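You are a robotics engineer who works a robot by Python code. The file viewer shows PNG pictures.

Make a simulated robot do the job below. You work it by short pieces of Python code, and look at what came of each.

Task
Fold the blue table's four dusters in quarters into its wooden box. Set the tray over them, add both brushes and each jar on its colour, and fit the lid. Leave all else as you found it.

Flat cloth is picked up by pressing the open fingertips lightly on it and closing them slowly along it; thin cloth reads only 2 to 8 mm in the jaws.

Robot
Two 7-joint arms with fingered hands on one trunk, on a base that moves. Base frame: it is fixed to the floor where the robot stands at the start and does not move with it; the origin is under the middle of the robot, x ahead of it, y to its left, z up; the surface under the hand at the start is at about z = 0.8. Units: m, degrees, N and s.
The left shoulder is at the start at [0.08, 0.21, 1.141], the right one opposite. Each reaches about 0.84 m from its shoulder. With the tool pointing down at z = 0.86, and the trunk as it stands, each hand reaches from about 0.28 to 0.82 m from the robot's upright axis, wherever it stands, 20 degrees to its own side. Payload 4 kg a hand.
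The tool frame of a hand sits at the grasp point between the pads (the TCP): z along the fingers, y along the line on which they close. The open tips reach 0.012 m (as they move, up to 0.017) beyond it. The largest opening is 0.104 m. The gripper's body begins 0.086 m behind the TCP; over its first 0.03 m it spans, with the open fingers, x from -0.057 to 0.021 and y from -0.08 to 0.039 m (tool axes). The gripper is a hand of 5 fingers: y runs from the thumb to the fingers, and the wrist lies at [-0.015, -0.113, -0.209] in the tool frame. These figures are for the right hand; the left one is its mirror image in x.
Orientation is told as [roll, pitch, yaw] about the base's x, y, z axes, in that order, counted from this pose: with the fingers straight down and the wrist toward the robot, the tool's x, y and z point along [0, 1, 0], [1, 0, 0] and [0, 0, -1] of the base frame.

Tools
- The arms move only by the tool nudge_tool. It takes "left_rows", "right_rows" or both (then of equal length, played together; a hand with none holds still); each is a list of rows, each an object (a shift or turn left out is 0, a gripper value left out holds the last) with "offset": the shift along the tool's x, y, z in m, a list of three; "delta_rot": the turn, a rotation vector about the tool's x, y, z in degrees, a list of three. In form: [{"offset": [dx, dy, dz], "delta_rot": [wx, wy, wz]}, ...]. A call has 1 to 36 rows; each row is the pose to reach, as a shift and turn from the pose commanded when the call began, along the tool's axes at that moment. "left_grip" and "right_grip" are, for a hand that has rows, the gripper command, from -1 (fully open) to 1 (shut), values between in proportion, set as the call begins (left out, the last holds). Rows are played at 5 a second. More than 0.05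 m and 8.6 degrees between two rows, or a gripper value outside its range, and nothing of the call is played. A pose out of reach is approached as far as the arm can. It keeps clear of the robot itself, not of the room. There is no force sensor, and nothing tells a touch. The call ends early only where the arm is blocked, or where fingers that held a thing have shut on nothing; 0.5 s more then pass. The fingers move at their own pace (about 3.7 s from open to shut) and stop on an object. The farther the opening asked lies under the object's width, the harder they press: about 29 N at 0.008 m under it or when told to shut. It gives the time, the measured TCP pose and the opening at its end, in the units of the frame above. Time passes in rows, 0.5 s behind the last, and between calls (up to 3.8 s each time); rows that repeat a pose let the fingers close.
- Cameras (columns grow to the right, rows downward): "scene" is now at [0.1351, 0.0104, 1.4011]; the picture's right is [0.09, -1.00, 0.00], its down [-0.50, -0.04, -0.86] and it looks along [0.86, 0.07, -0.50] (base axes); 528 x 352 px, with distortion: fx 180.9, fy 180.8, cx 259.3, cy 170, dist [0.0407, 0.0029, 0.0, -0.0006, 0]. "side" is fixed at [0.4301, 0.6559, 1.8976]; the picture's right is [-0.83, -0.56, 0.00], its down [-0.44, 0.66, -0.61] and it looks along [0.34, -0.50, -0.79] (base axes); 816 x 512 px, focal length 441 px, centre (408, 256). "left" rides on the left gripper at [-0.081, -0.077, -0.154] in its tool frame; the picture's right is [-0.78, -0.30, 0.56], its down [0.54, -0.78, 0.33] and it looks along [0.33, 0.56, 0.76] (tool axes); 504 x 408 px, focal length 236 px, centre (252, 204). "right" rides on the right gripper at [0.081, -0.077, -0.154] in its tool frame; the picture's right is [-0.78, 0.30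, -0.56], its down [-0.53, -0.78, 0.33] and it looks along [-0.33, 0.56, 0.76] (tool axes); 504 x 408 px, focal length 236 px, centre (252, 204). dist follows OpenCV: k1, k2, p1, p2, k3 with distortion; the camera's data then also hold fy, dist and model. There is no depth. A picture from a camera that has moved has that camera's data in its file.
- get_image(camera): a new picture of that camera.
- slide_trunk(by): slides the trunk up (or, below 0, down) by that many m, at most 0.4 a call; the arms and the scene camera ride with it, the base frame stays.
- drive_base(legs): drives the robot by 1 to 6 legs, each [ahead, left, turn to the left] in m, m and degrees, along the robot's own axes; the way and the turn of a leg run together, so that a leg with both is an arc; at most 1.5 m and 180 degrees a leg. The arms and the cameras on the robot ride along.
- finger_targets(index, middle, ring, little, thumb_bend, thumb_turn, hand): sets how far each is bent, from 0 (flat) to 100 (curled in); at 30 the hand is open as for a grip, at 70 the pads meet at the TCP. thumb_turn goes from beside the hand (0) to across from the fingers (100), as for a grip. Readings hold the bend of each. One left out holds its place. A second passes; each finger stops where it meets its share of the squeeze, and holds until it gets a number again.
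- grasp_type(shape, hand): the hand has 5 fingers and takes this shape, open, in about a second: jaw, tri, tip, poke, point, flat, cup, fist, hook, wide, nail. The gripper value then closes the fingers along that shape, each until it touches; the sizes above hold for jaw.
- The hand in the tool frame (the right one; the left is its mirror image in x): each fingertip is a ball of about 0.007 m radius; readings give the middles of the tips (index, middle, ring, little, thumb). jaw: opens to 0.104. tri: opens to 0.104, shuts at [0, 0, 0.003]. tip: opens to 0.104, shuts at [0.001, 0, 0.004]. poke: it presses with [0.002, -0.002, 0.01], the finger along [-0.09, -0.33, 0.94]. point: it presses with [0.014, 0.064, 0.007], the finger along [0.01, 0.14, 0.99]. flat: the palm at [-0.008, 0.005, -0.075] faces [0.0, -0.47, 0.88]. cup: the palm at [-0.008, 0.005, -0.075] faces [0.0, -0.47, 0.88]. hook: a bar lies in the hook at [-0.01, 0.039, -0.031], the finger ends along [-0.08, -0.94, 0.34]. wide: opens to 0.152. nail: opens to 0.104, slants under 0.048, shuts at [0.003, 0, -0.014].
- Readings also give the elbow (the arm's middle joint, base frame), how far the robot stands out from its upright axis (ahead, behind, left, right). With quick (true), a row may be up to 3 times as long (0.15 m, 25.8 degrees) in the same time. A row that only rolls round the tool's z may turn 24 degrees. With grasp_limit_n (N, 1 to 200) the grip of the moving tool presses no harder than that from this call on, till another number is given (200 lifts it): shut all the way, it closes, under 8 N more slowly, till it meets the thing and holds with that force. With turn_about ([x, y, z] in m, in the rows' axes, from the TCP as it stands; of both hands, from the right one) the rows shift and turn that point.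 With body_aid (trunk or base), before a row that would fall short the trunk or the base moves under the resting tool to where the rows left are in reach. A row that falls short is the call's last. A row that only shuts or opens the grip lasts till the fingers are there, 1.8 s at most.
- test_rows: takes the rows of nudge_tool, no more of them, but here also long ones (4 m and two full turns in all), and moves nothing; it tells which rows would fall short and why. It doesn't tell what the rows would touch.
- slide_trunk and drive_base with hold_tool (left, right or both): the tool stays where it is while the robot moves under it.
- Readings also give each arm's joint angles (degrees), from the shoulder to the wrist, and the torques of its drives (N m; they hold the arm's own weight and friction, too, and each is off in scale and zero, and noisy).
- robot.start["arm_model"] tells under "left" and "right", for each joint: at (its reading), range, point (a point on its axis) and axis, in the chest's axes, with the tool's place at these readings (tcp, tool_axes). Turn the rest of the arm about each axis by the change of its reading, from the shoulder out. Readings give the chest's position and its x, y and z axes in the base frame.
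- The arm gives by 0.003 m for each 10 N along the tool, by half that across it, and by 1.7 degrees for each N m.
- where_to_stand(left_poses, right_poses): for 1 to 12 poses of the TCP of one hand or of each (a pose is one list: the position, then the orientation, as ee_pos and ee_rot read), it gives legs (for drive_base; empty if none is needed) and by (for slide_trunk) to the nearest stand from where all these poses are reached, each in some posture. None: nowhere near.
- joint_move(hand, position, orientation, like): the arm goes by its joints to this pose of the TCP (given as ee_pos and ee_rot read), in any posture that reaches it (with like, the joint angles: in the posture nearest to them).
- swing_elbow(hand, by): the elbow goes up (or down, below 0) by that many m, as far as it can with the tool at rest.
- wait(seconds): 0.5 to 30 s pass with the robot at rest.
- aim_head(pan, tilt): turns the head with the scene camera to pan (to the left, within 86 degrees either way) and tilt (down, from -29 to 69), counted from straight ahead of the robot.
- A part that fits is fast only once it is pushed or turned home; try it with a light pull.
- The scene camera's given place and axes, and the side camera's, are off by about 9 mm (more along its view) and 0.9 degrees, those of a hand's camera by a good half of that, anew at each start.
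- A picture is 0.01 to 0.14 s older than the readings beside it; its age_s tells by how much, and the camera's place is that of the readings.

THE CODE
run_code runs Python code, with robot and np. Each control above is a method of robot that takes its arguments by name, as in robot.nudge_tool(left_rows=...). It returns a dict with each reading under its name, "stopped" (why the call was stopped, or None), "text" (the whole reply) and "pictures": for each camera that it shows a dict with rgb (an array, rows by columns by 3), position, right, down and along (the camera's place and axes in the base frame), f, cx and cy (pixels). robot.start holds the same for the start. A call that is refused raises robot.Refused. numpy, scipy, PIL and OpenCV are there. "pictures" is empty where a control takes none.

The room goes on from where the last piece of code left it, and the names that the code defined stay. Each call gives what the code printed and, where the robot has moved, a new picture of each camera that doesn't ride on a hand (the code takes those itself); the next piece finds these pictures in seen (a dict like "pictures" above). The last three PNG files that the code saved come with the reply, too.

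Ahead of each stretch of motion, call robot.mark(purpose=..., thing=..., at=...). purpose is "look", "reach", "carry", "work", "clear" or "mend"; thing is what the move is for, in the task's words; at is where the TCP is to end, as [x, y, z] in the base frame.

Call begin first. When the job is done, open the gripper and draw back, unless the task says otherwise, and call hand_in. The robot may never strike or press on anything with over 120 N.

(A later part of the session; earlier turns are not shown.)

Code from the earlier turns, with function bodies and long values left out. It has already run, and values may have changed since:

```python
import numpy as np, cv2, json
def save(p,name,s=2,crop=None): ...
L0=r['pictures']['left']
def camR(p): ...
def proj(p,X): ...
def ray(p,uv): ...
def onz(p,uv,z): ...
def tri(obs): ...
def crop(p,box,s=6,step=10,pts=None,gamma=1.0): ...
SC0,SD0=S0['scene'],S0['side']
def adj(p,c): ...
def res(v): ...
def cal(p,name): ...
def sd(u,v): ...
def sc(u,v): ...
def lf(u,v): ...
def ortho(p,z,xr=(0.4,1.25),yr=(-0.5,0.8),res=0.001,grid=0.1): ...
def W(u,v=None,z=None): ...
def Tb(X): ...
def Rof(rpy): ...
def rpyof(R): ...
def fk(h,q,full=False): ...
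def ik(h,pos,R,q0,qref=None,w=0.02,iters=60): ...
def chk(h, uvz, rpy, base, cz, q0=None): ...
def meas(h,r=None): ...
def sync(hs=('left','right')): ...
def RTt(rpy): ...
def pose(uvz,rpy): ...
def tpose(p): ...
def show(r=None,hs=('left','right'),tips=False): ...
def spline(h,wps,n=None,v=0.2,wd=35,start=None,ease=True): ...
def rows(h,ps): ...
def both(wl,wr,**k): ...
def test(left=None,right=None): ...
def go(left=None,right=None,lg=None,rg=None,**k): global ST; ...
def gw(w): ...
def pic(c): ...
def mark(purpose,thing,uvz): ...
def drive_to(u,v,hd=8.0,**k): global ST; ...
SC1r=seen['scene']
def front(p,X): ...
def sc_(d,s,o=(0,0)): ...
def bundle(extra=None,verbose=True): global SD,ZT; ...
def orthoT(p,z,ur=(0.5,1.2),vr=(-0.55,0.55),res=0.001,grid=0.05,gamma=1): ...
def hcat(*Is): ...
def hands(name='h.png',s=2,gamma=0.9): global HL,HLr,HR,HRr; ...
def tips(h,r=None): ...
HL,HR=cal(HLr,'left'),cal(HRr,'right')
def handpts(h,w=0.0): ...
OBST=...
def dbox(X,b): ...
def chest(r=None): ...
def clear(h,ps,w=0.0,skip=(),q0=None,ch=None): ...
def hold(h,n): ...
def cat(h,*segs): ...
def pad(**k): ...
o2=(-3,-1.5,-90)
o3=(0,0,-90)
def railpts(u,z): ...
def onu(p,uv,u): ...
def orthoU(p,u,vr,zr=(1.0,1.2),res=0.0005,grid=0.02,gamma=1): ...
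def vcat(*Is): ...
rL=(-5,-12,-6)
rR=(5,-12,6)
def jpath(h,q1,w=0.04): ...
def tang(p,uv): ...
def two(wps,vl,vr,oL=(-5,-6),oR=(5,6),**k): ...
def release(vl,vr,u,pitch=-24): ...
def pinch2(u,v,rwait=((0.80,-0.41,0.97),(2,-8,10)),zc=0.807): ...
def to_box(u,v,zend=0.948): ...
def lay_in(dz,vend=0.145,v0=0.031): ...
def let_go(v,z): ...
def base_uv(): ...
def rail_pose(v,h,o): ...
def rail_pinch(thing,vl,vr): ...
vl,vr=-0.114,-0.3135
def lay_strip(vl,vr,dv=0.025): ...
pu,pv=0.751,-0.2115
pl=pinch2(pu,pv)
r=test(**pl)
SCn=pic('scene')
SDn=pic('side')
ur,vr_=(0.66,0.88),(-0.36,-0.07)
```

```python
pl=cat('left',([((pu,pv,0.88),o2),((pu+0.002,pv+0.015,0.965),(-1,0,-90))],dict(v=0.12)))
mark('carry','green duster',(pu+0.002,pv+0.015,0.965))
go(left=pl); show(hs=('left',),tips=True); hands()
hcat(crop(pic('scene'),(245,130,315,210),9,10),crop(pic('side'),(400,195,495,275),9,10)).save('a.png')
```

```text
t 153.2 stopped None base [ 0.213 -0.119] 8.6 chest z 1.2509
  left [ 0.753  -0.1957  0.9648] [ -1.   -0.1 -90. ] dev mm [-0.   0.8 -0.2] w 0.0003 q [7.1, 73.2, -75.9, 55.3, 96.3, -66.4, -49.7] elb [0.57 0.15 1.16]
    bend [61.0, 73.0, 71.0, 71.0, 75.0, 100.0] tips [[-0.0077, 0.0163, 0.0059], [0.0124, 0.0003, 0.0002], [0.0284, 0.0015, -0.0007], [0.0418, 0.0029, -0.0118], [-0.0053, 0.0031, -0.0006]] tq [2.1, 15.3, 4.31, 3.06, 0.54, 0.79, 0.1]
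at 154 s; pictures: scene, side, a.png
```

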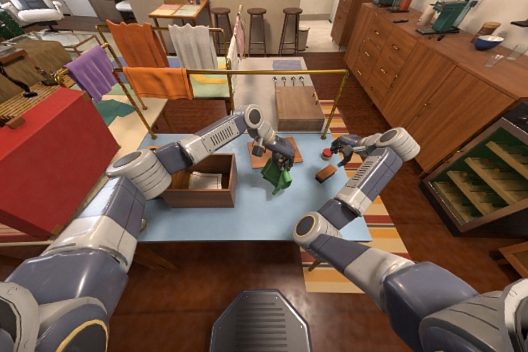

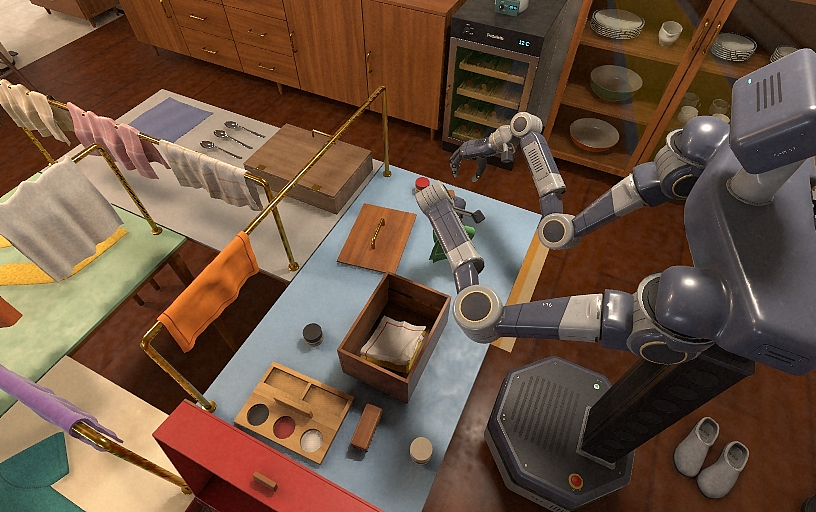

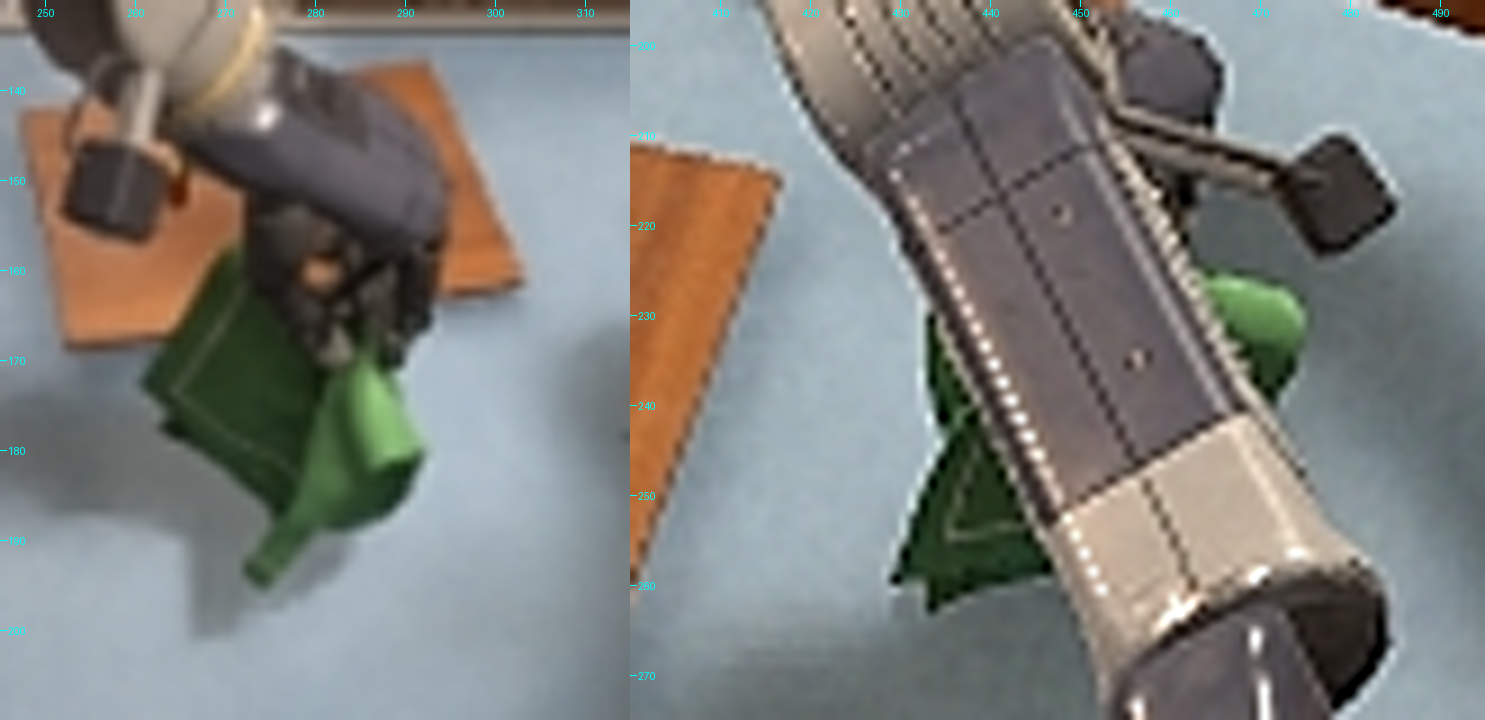

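View /workdir/runs/start0/h.png

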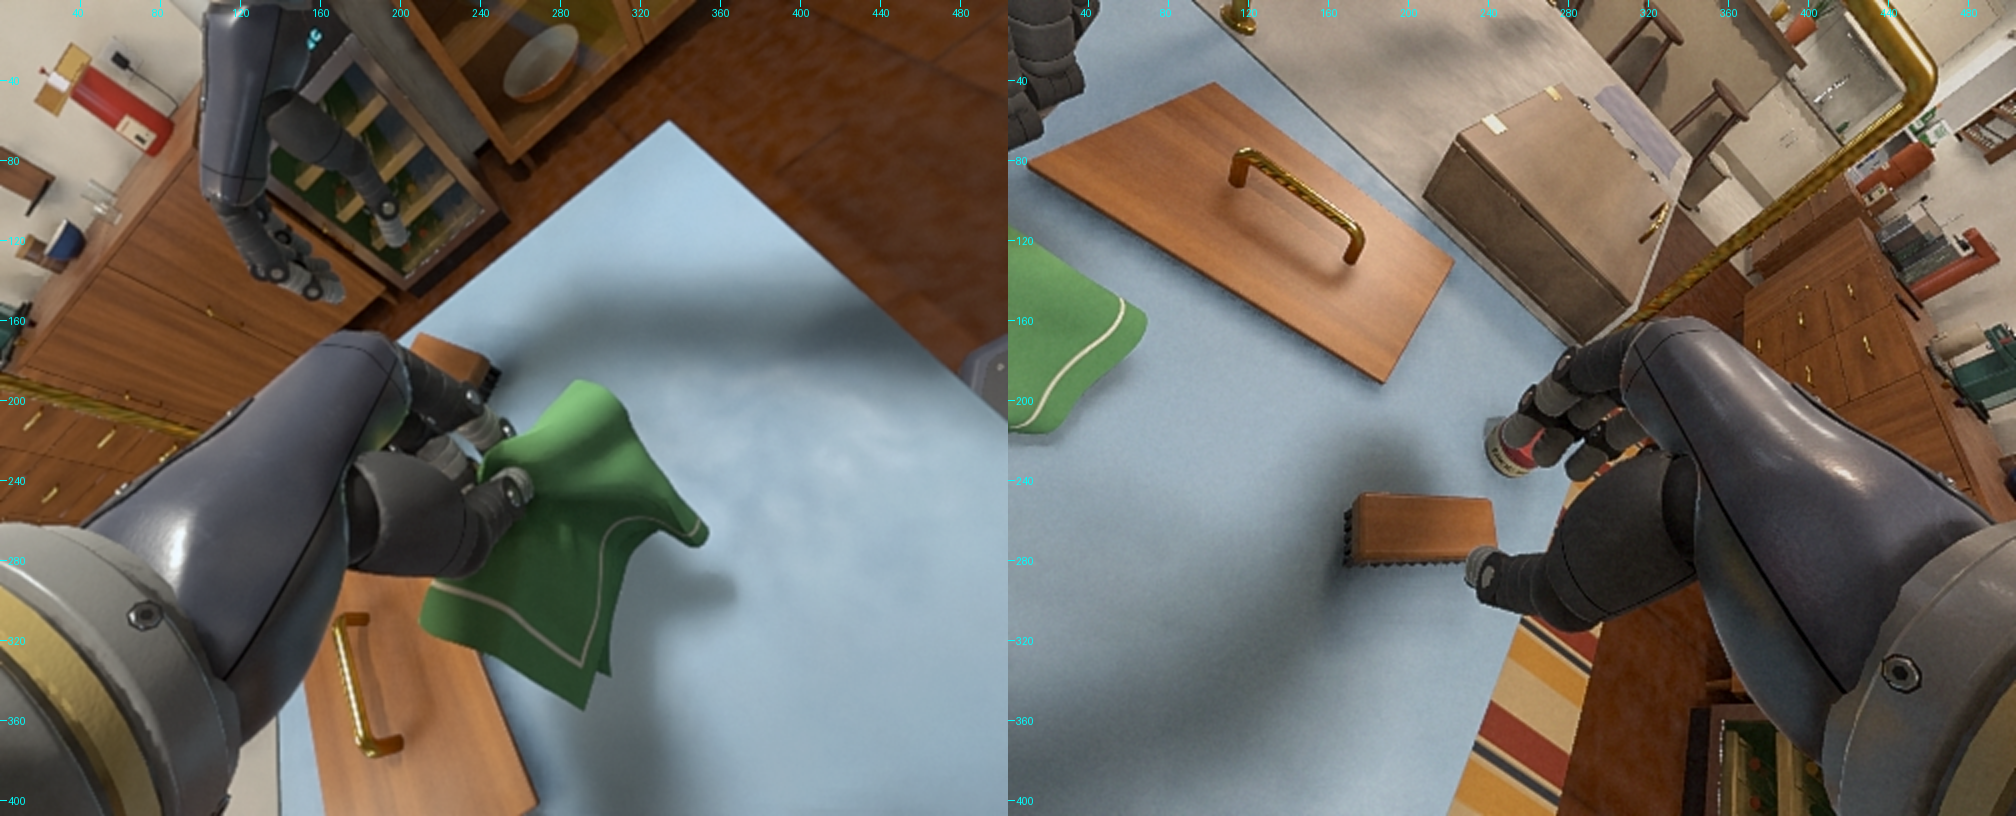

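```python
mark('mend','green duster',(pu+0.002,pv+0.015,0.965))
ST=robot.finger_targets(index=68,middle=58,ring=58,little=60,hand='left'); show(hs=('left',),tips=True); hands()
hcat(crop(pic('scene'),(245,130,315,210),9,10),crop(pic('side'),(400,195,495,275),9,10)).save('a.png')
```

```text
t 155.5 stopped None base [ 0.213 -0.119] 8.6 chest z 1.2509
  left [ 0.7532 -0.1956  0.964 ] [ -1.1   0.  -90. ] dev mm [ 0.2  0.9 -1. ] w 0.0018 q [7.0, 73.2, -75.9, 55.2, 96.3, -66.4, -49.8] elb [0.57 0.14 1.16]
    bend [55.0, 57.0, 58.0, 60.0, 82.0, 100.0] tips [[-0.0073, 0.0235, 0.0057], [0.0112, 0.0233, 0.0039], [0.0273, 0.0228, 0.0001], [0.0417, 0.0218, -0.0116], [-0.004, 0.0139, -0.0068]] tq [1.63, 15.86, 4.61, 3.07, 0.65, 0.66, 0.1]
at 157 s; pictures: scene, side, a.png
```

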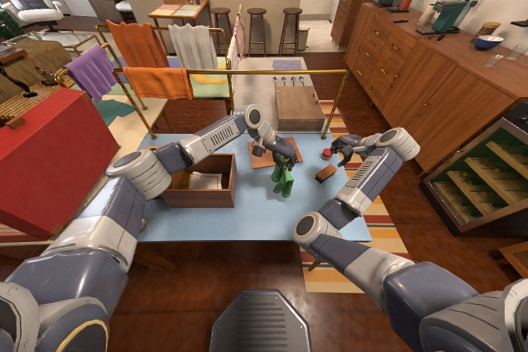

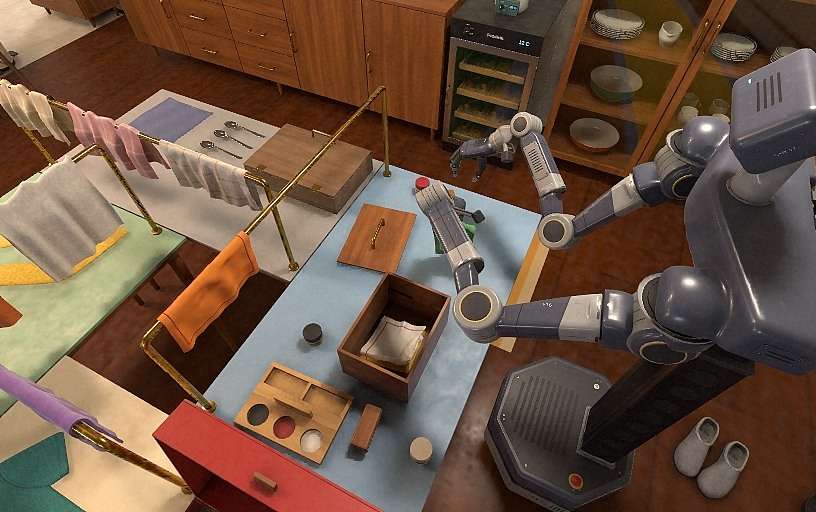

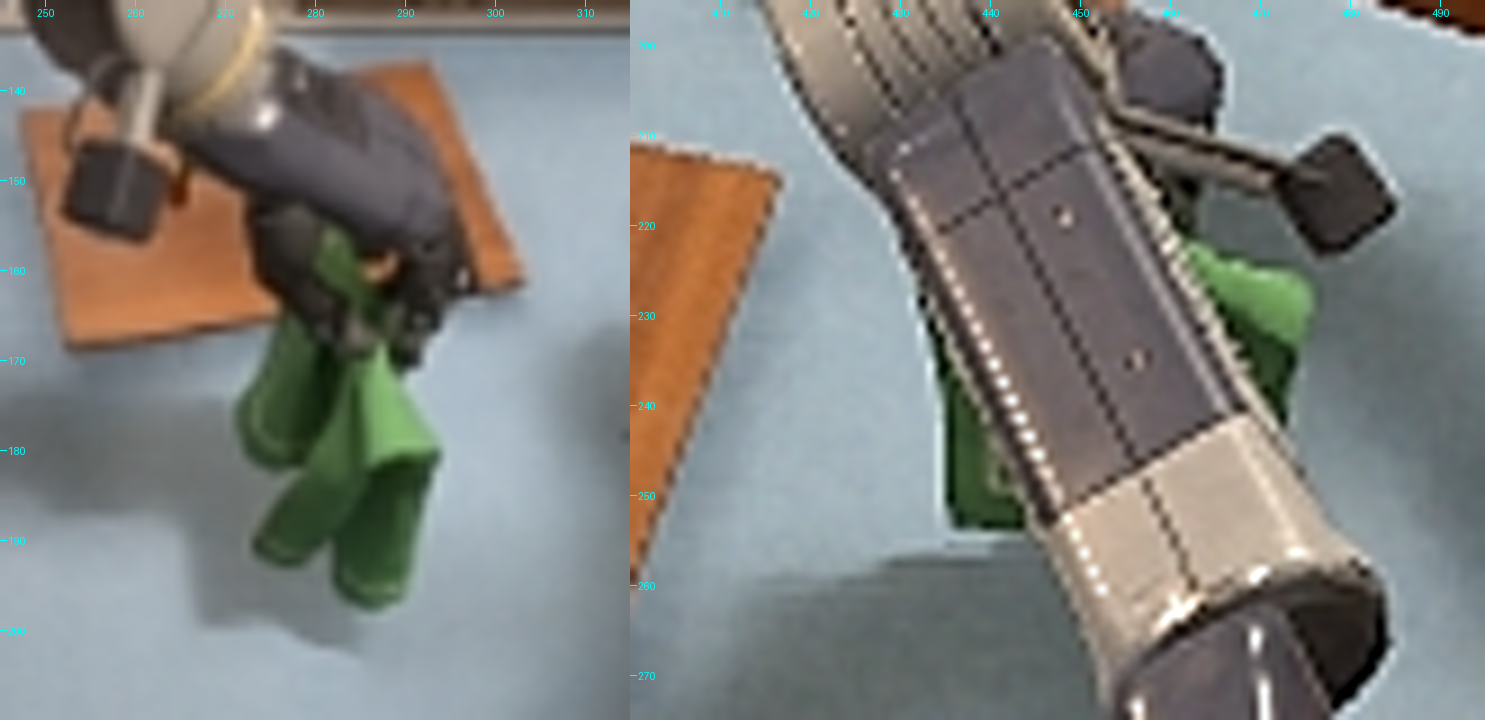

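View /workdir/runs/start0/h.png

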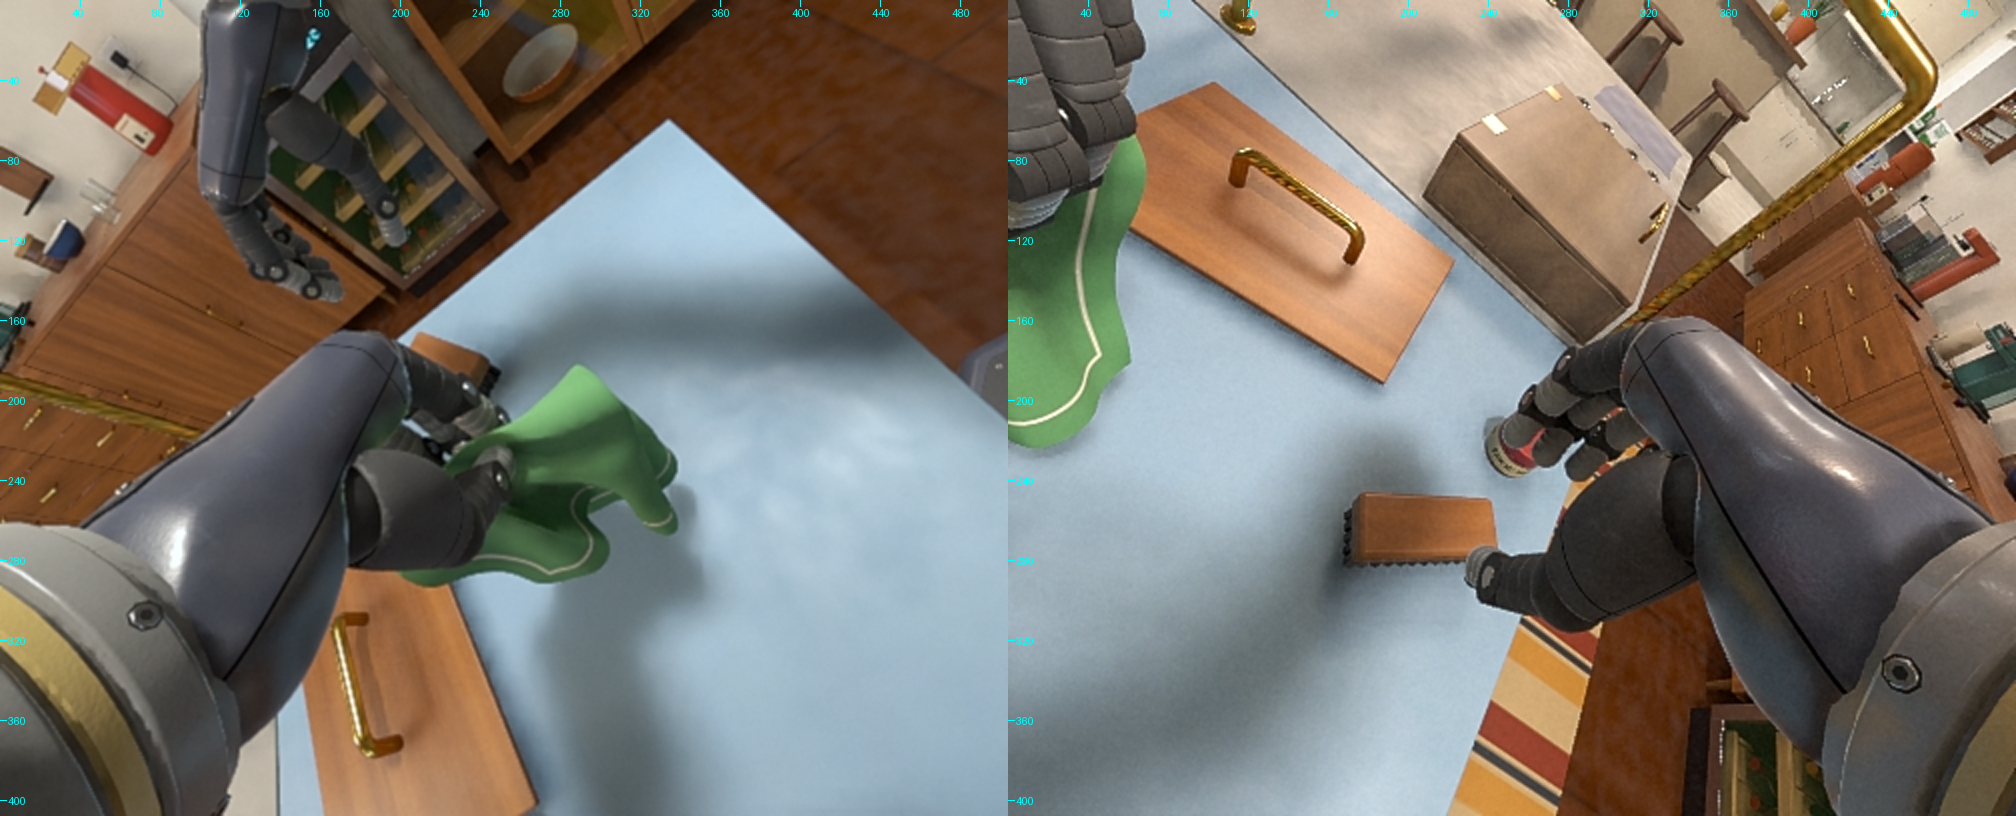

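```python
pl=cat('left',([((0.758,-0.15,1.05),o3),((0.764,-0.04,1.085),o3),((0.768,0.10,1.06),o3),((0.768,0.18,1.0),o3),((0.768,0.192,0.965),o3)],dict(v=0.13)))
clear('left',pl,0.03)
r=test(left=pl)
if 'every row is in reach' in r['text']:
    mark('carry','green duster',(0.768,0.192,0.965))
    go(left=pl); show(hs=('left',),tips=True); hands()
    hcat(crop(pic('scene'),(140,125,250,215),8,10,gamma=0.8),crop(HL,(170,140,420,408),3,20,gamma=0.8)).save('a.png')
```

```text
left ikerr 0.000 q [44.0, 74.0, -71.0, 43.0, 103.0, -93.0, -93.0] {'boxL': (0.033, 23, [-0.0, -0.022, 0.002])}
every row is in reach
left fingertips at the last pose, as now bent (base frame): [[0.73, 0.274, 0.959], [0.748, 0.276, 0.961], [0.765, 0.278, 0.965], [0.78, 0.281, 0.977], [0.733, 0.284, 0.971]]
t 164.3 stopped None base [ 0.213 -0.119] 8.6 chest z 1.2508
  left [0.769  0.1927 0.9655] [ -0.1   0.2 -90.1] dev mm [1.  0.7 0.5] w 0.0018 q [44.3, 73.6, -69.9, 44.4, 101.0, -93.5, -91.9] elb [0.48 0.3  1.16]
    bend [55.0, 57.0, 57.0, 60.0, 82.0, 100.0] tips [[-0.0072, 0.0232, 0.0056], [0.0112, 0.0233, 0.0039], [0.0276, 0.0237, -0.0002], [0.0418, 0.0231, -0.0117], [-0.0024, 0.0136, -0.0058]] tq [1.33, 16.64, 3.89, 3.49, 0.9, 0.19, 0.16]
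at 165 s; pictures: scene, side, a.png
```

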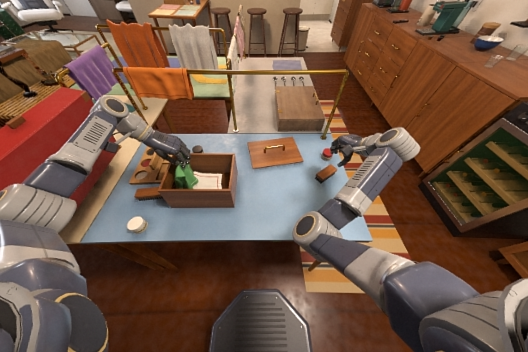

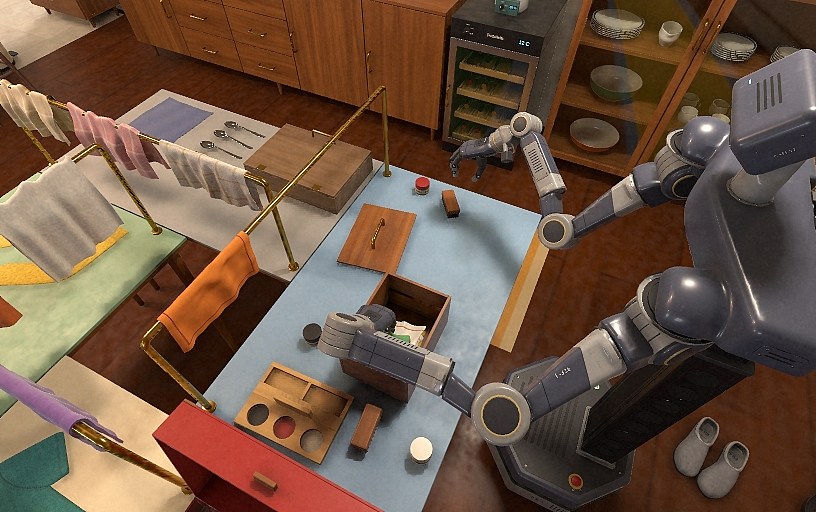

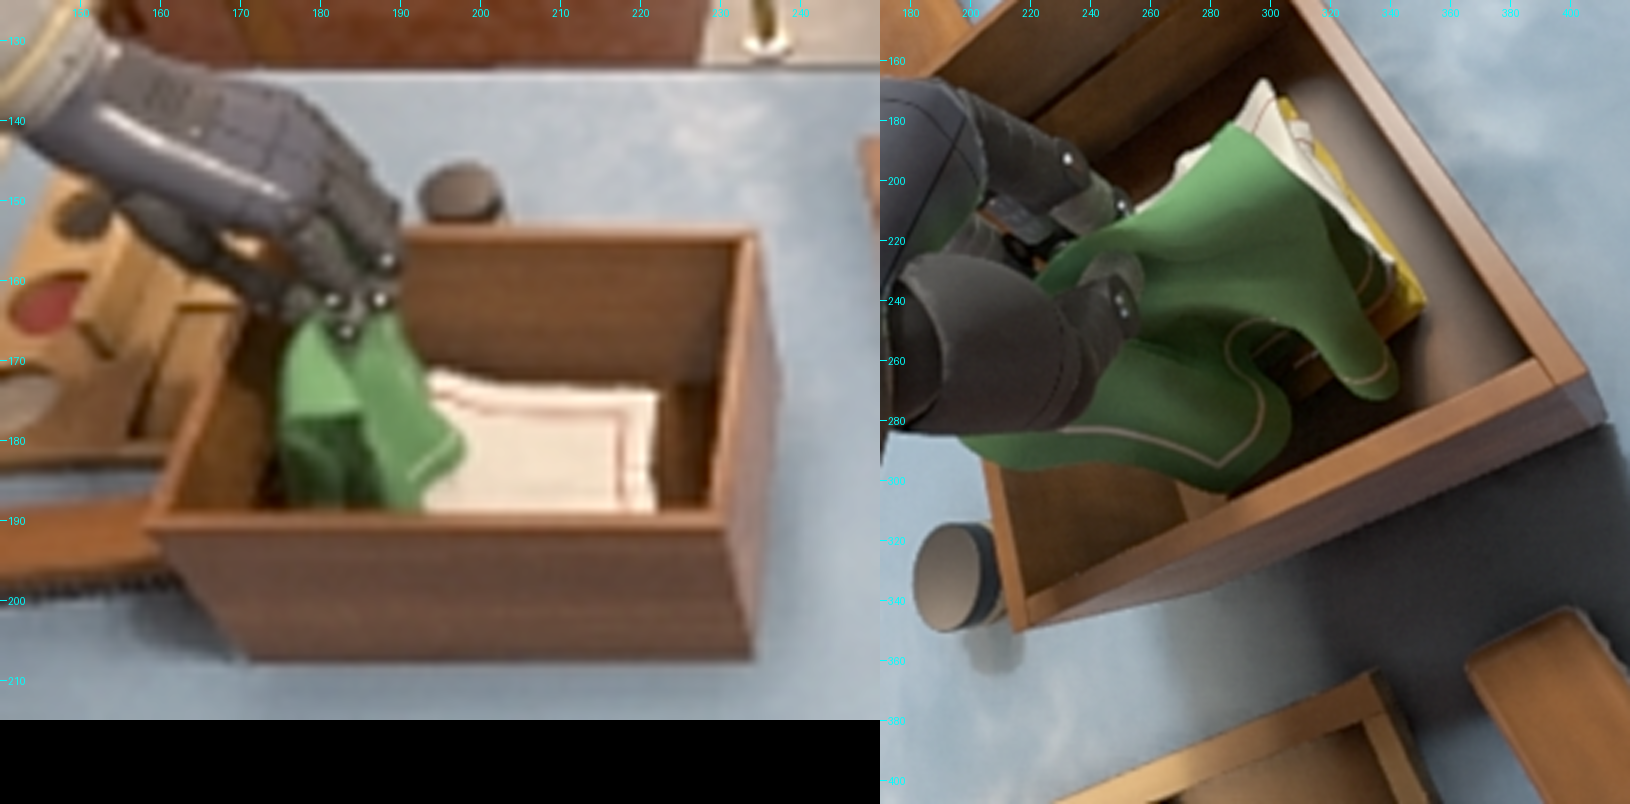

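```python
pl=spline('left',[((0.768,0.185,0.943),o3),((0.768,0.15,0.922),o3),((0.768,0.11,0.895),o3),((0.768,0.09,0.875),o3)],v=0.1)
clear('left',pl,0.04)
mark('carry','green duster',(0.768,0.09,0.875))
go(left=pl); show(hs=('left',)); hands()
hcat(crop(pic('scene'),(140,125,250,215),8,10,gamma=0.8),crop(HL,(170,140,420,408),3,20,gamma=0.7)).save('a.png')
crop(pic('side'),(335,280,455,400),7,10,gamma=0.8).save('b.png')
```

```text
left ikerr 0.000 q [37.0, 62.0, -72.0, 48.0, 95.0, -80.0, -87.0] {'boxL': (0.022, 1, [-0.0, -0.027, 0.002])}
t 167.4 stopped None base [ 0.213 -0.119] 8.6 chest z 1.2501
  left [0.7684 0.0907 0.875 ] [ -0.2   0.3 -90.1] dev mm [0.4 0.7 0. ] w 0.0018 q [37.6, 63.5, -74.8, 49.2, 97.3, -79.2, -86.5] elb [0.49 0.27 1.11]
at 169 s; pictures: scene, side, a.png, b.png
```

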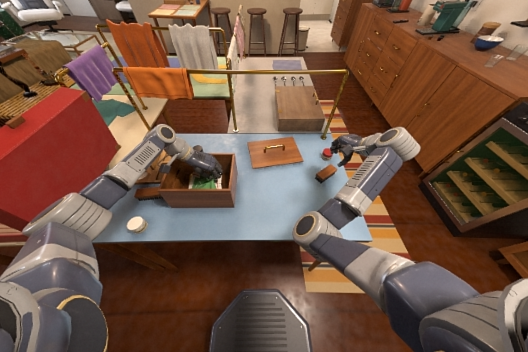

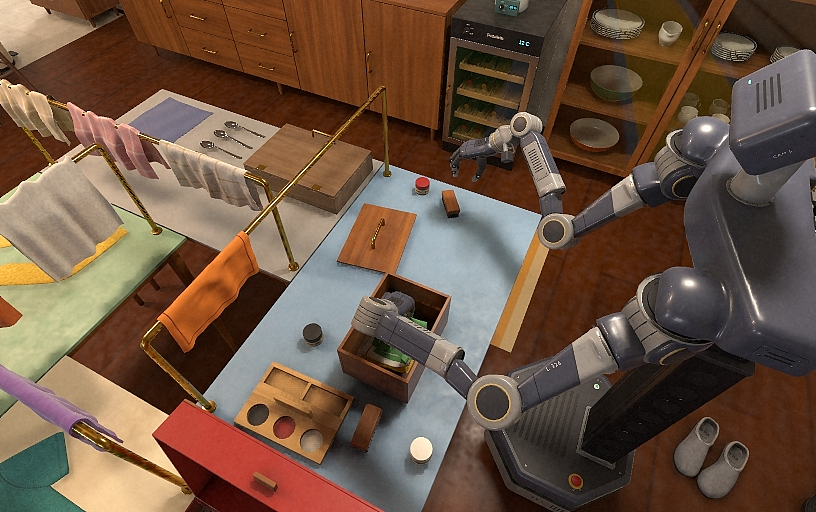

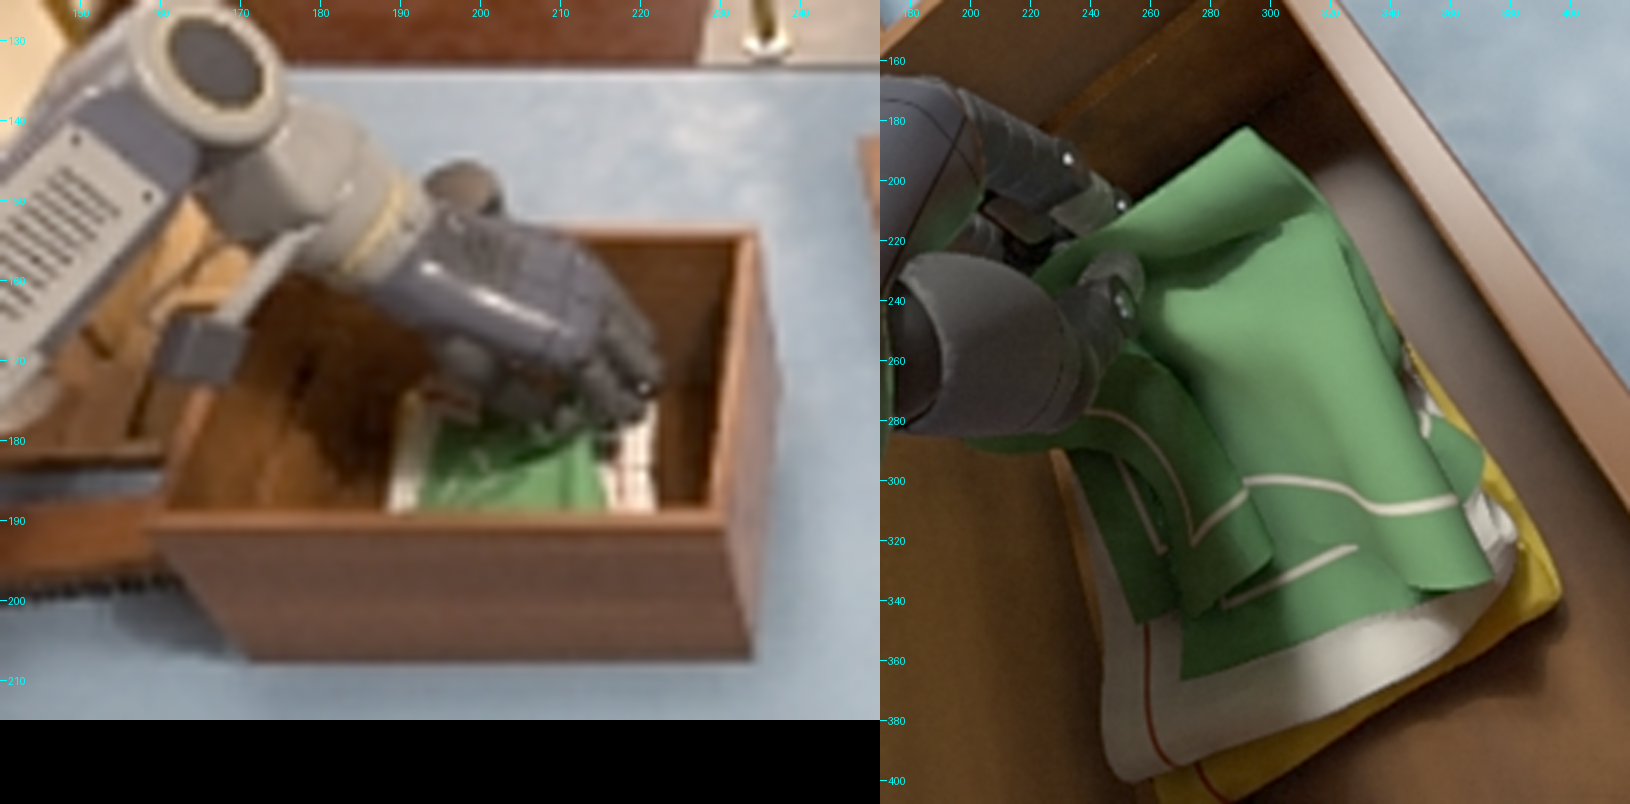

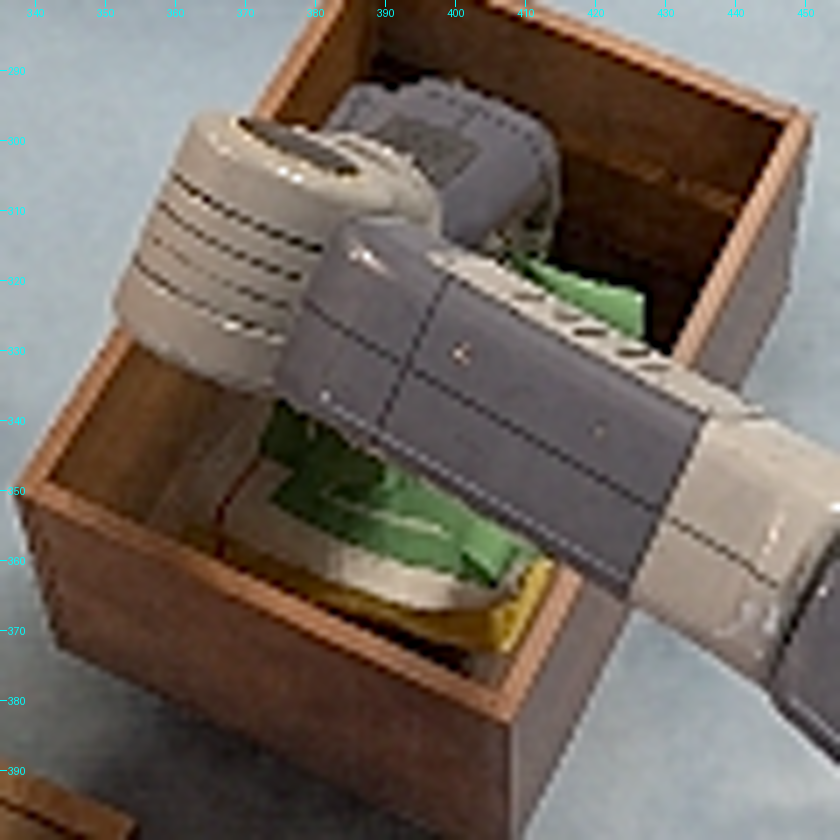

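```python
mark('carry','green duster',(0.768,0.079,0.85))
go(left=spline('left',[((0.768,0.079,0.85),o3)],n=3))
pl=cat('left',5,([((0.768,0.072,0.866),o3),((0.768,0.07,0.90),o3),((0.768,0.085,0.94),o3),((0.768,0.12,0.985),o3)],dict(v=0.11)))
clear('left',pl,0.045)
mark('clear','green duster',(0.768,0.12,0.985))
go(left=pl,lg=gw(0.045)); show(hs=('left',),tips=True); hands()
hcat(crop(pic('scene'),(150,130,260,215),8,10,gamma=1),crop(HL,(220,170,420,400),4,20,gamma=0.8)).save('a.png')
orthoT(HL,0.826,(0.66,0.89),(-0.03,0.27),0.0004,gamma=0.8).save('b.png')
```

```text
left ikerr 0.000 q [41.0, 72.0, -68.0, 54.0, 99.0, -90.0, -80.0] {'boxF': (0.033, 0, [0.043, 0.026, -0.085]), 'boxR': (0.022, 7, [-0.006, 0.041, -0.022])}
t 175.2 stopped None base [ 0.213 -0.119] 8.6 chest z 1.251
  left [0.7683 0.121  0.9845] [ -0.1   0.3 -90.1] dev mm [ 0.3  1.  -0.5] w 0.0458 q [42.1, 73.4, -70.7, 55.2, 101.5, -89.3, -79.7] elb [0.49 0.3  1.16]
    bend [53.0, 53.0, 52.0, 52.0, 52.0, 100.0] tips [[-0.0057, 0.0299, 0.0039], [0.0105, 0.0298, 0.0041], [0.0279, 0.0305, 0.0004], [0.0426, 0.0319, -0.0122], [-0.0003, -0.0302, 0.0024]] tq [1.41, 15.98, 4.43, 3.02, 0.85, 0.2, 0.03]
at 175 s; pictures: scene, side, a.png, b.png
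```

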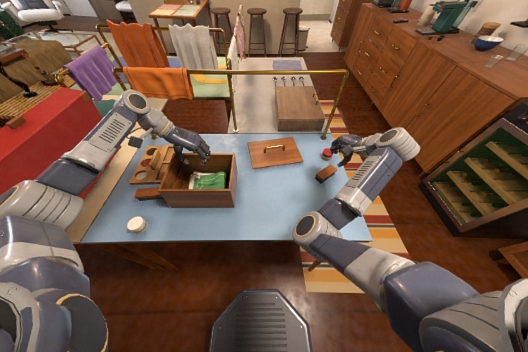

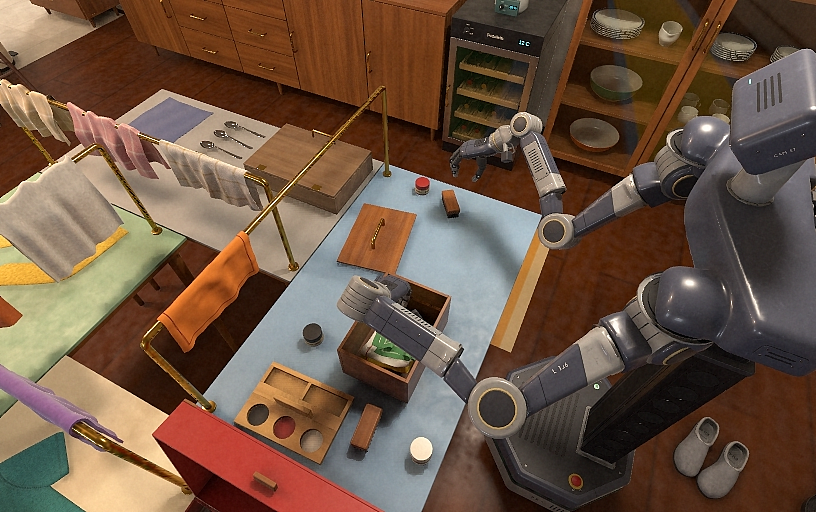

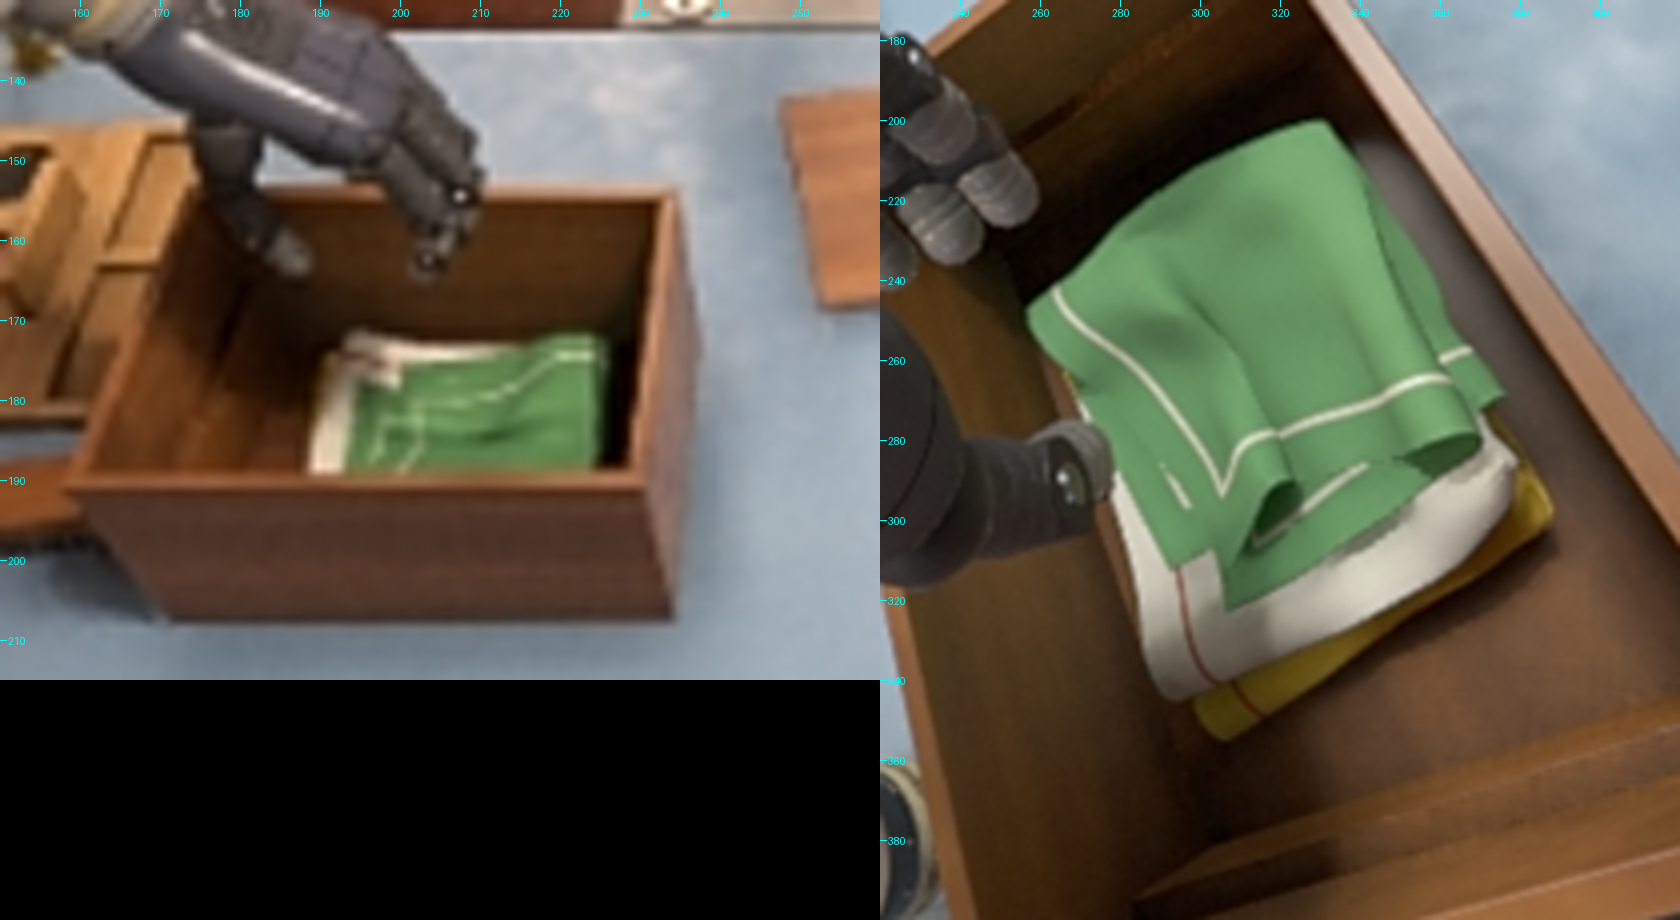

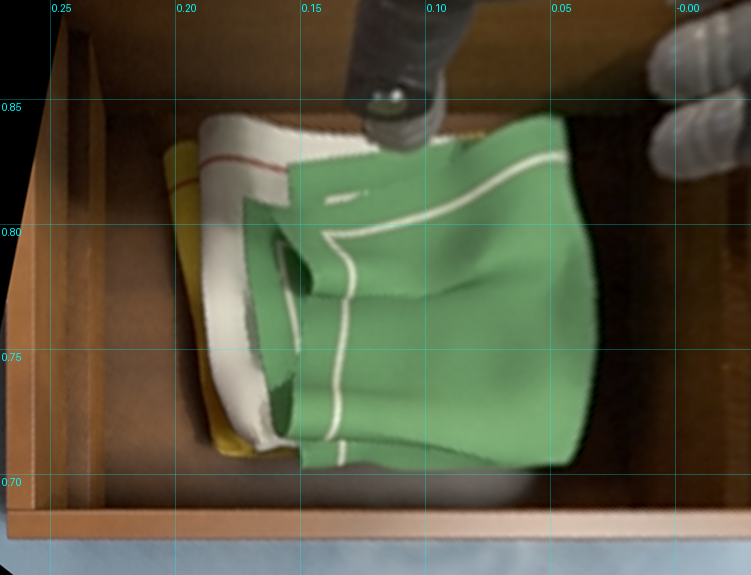

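```python
q=cal(SC1r,'scene')
hcat(crop(q,(0,70,140,260),5,20),crop(cal(SD0,'side'),(130,380,400,512),4,20)).save('a.png')
crop(cal(L0,'left'),(0,150,220,408),4,20).save('b.png')
```

```text
at 175 s; pictures: a.png, b.png
```

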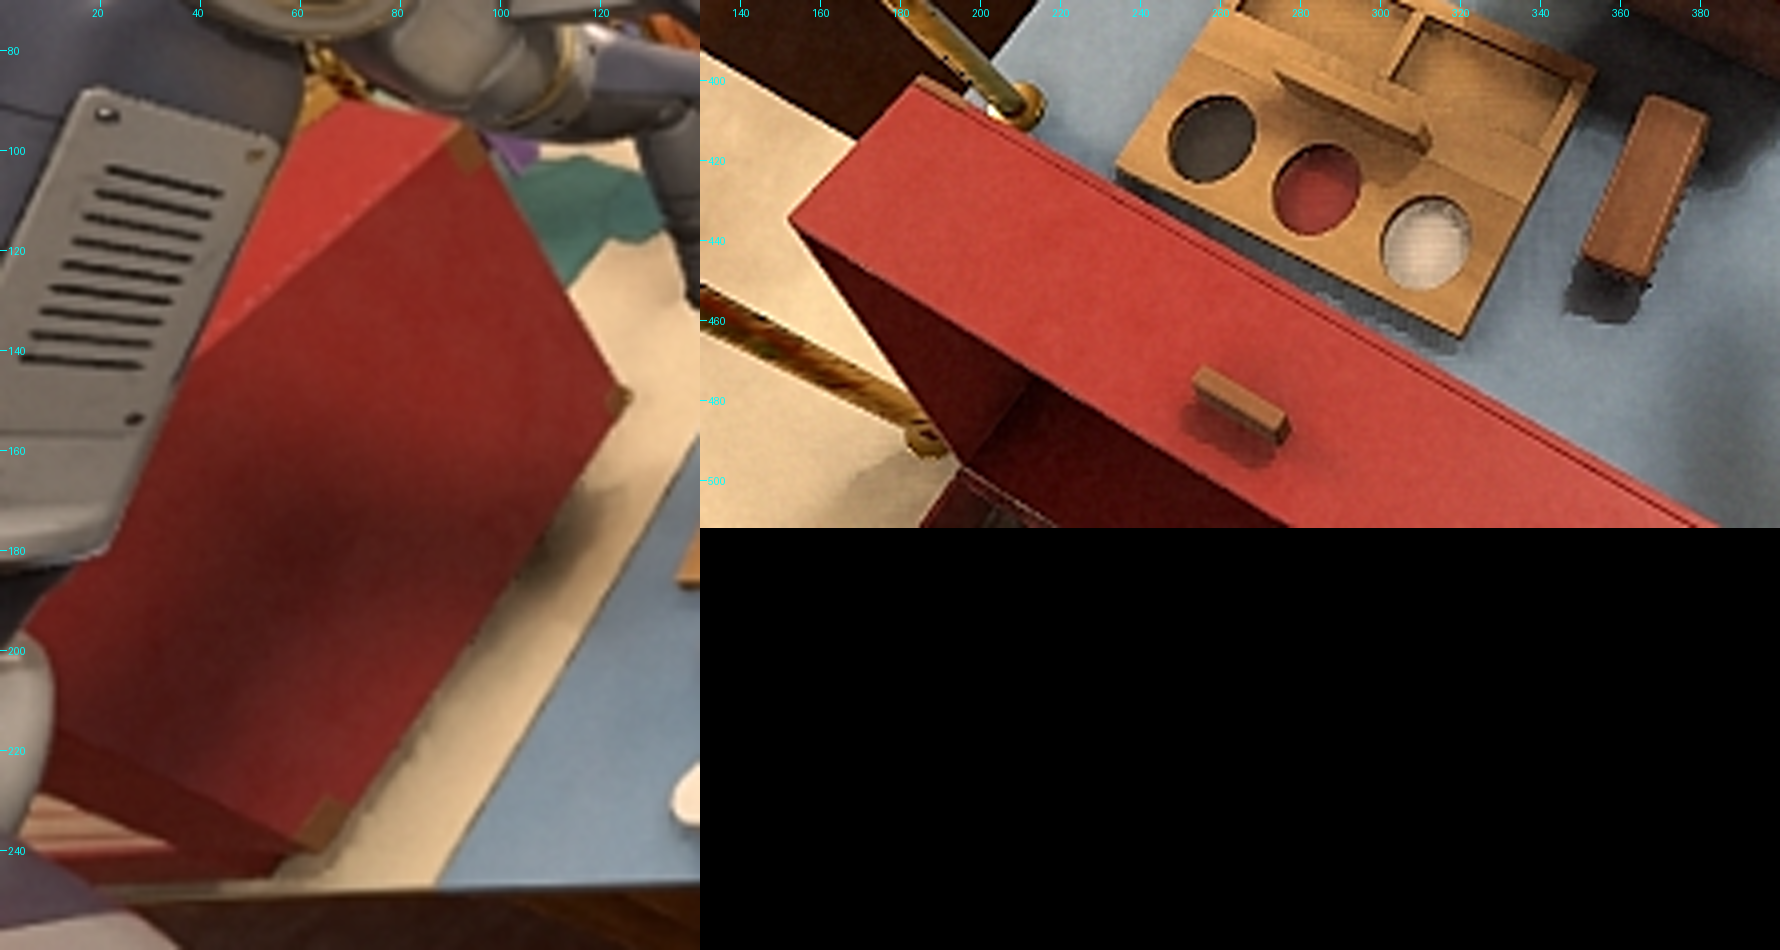

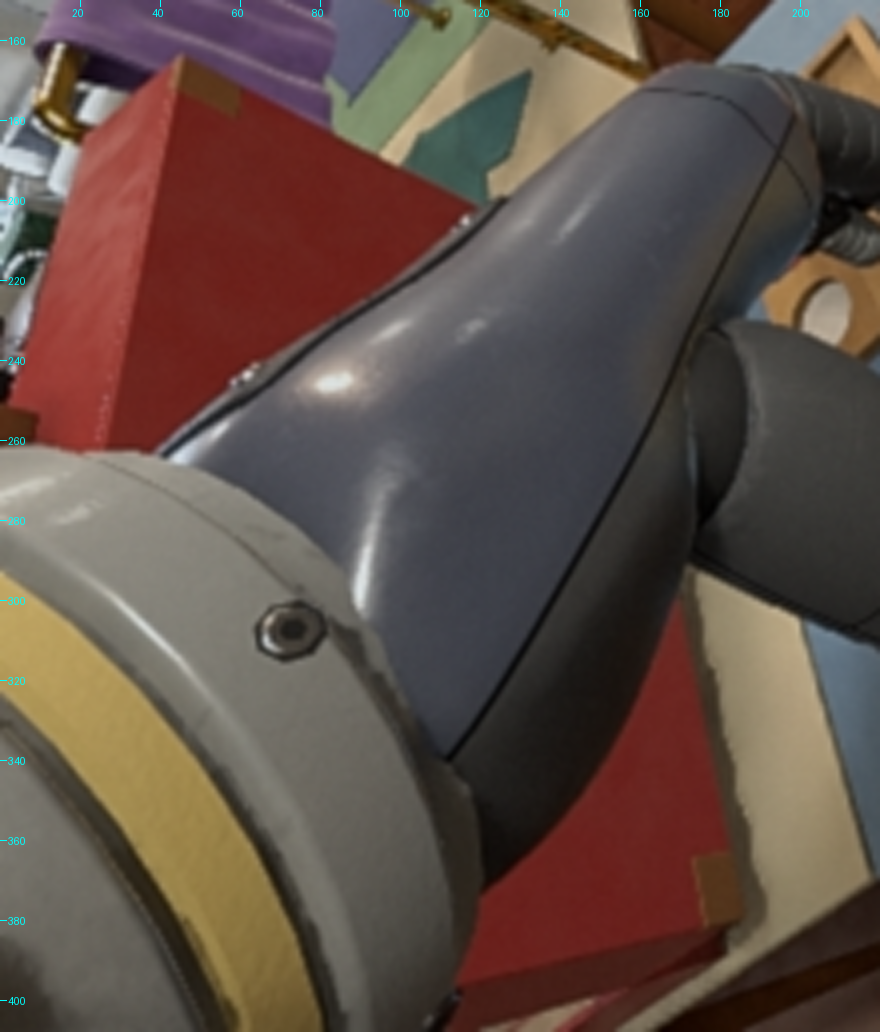

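```python
S0c=cal(SD0,'side'); L0c=cal(L0,'left')
for n,o in {'topFarR':[(q,(93,94.3)),(S0c,(184.5,398.5)),(L0c,(45.5,163.7))],'topFarL':[(q,(68,90)),(S0c,(152,434.5)),(L0c,(20.5,186))],'botNear':[(q,(64,241)),(L0c,(185,379.5))]}.items():
    X,e=tri(o); print(n,Tb(X).round(3),e)
OBST['red']=((0.55,0.51,0.8),(1.02,0.75,1.11))
tgt=np.array([0.35,0.21]); d=tgt-base_uv()
gl,gr=0.397,0.203
pl=both([((0.83,0.10,1.08),(-2,-5,-55)),((1.107-d[0],gl-d[1],1.21),rL)],[((0.86,-0.31,1.07),(3,-10,8)),((1.107-d[0],gr-d[1],1.21),rR)])
for h in pl: clear(h,pl[h],0.042)
r=test(**pl)
```

```text
topFarR [0.98  0.512 1.128] [[0.8, -0.3], [0.4, 1.0], [-0.6, 0.3]]
topFarL [0.977 0.582 1.141] [[0.7, 0.0], [0.2, 1.6], [-0.9, -0.6]]
botNear [0.565 0.587 0.824] [[-0.3, -0.2], [0.6, 0.1]]
left ikerr 0.000 q [22.0, 96.0, -63.0, 41.0, 67.0, -63.0, 13.0] {}
right ikerr 0.000 q [-26.0, 92.0, 37.0, 31.0, -37.0, -67.0, 1.0] {}
every row is in reach
left fingertips at the last pose, as now bent (base frame): [[0.982, 0.198, 1.213], [0.981, 0.215, 1.212], [0.98, 0.232, 1.214], [0.979, 0.248, 1.225], [0.922, 0.202, 1.201]]
right fingertips at the last pose, as now bent (base frame): [[1.004, 0.024, 1.212], [1.008, 0.008, 1.211], [1.013, -0.008, 1.214], [1.017, -0.024, 1.224], [0.95, 0.004, 1.201]]
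at 175 s; pictures: scene, side
```

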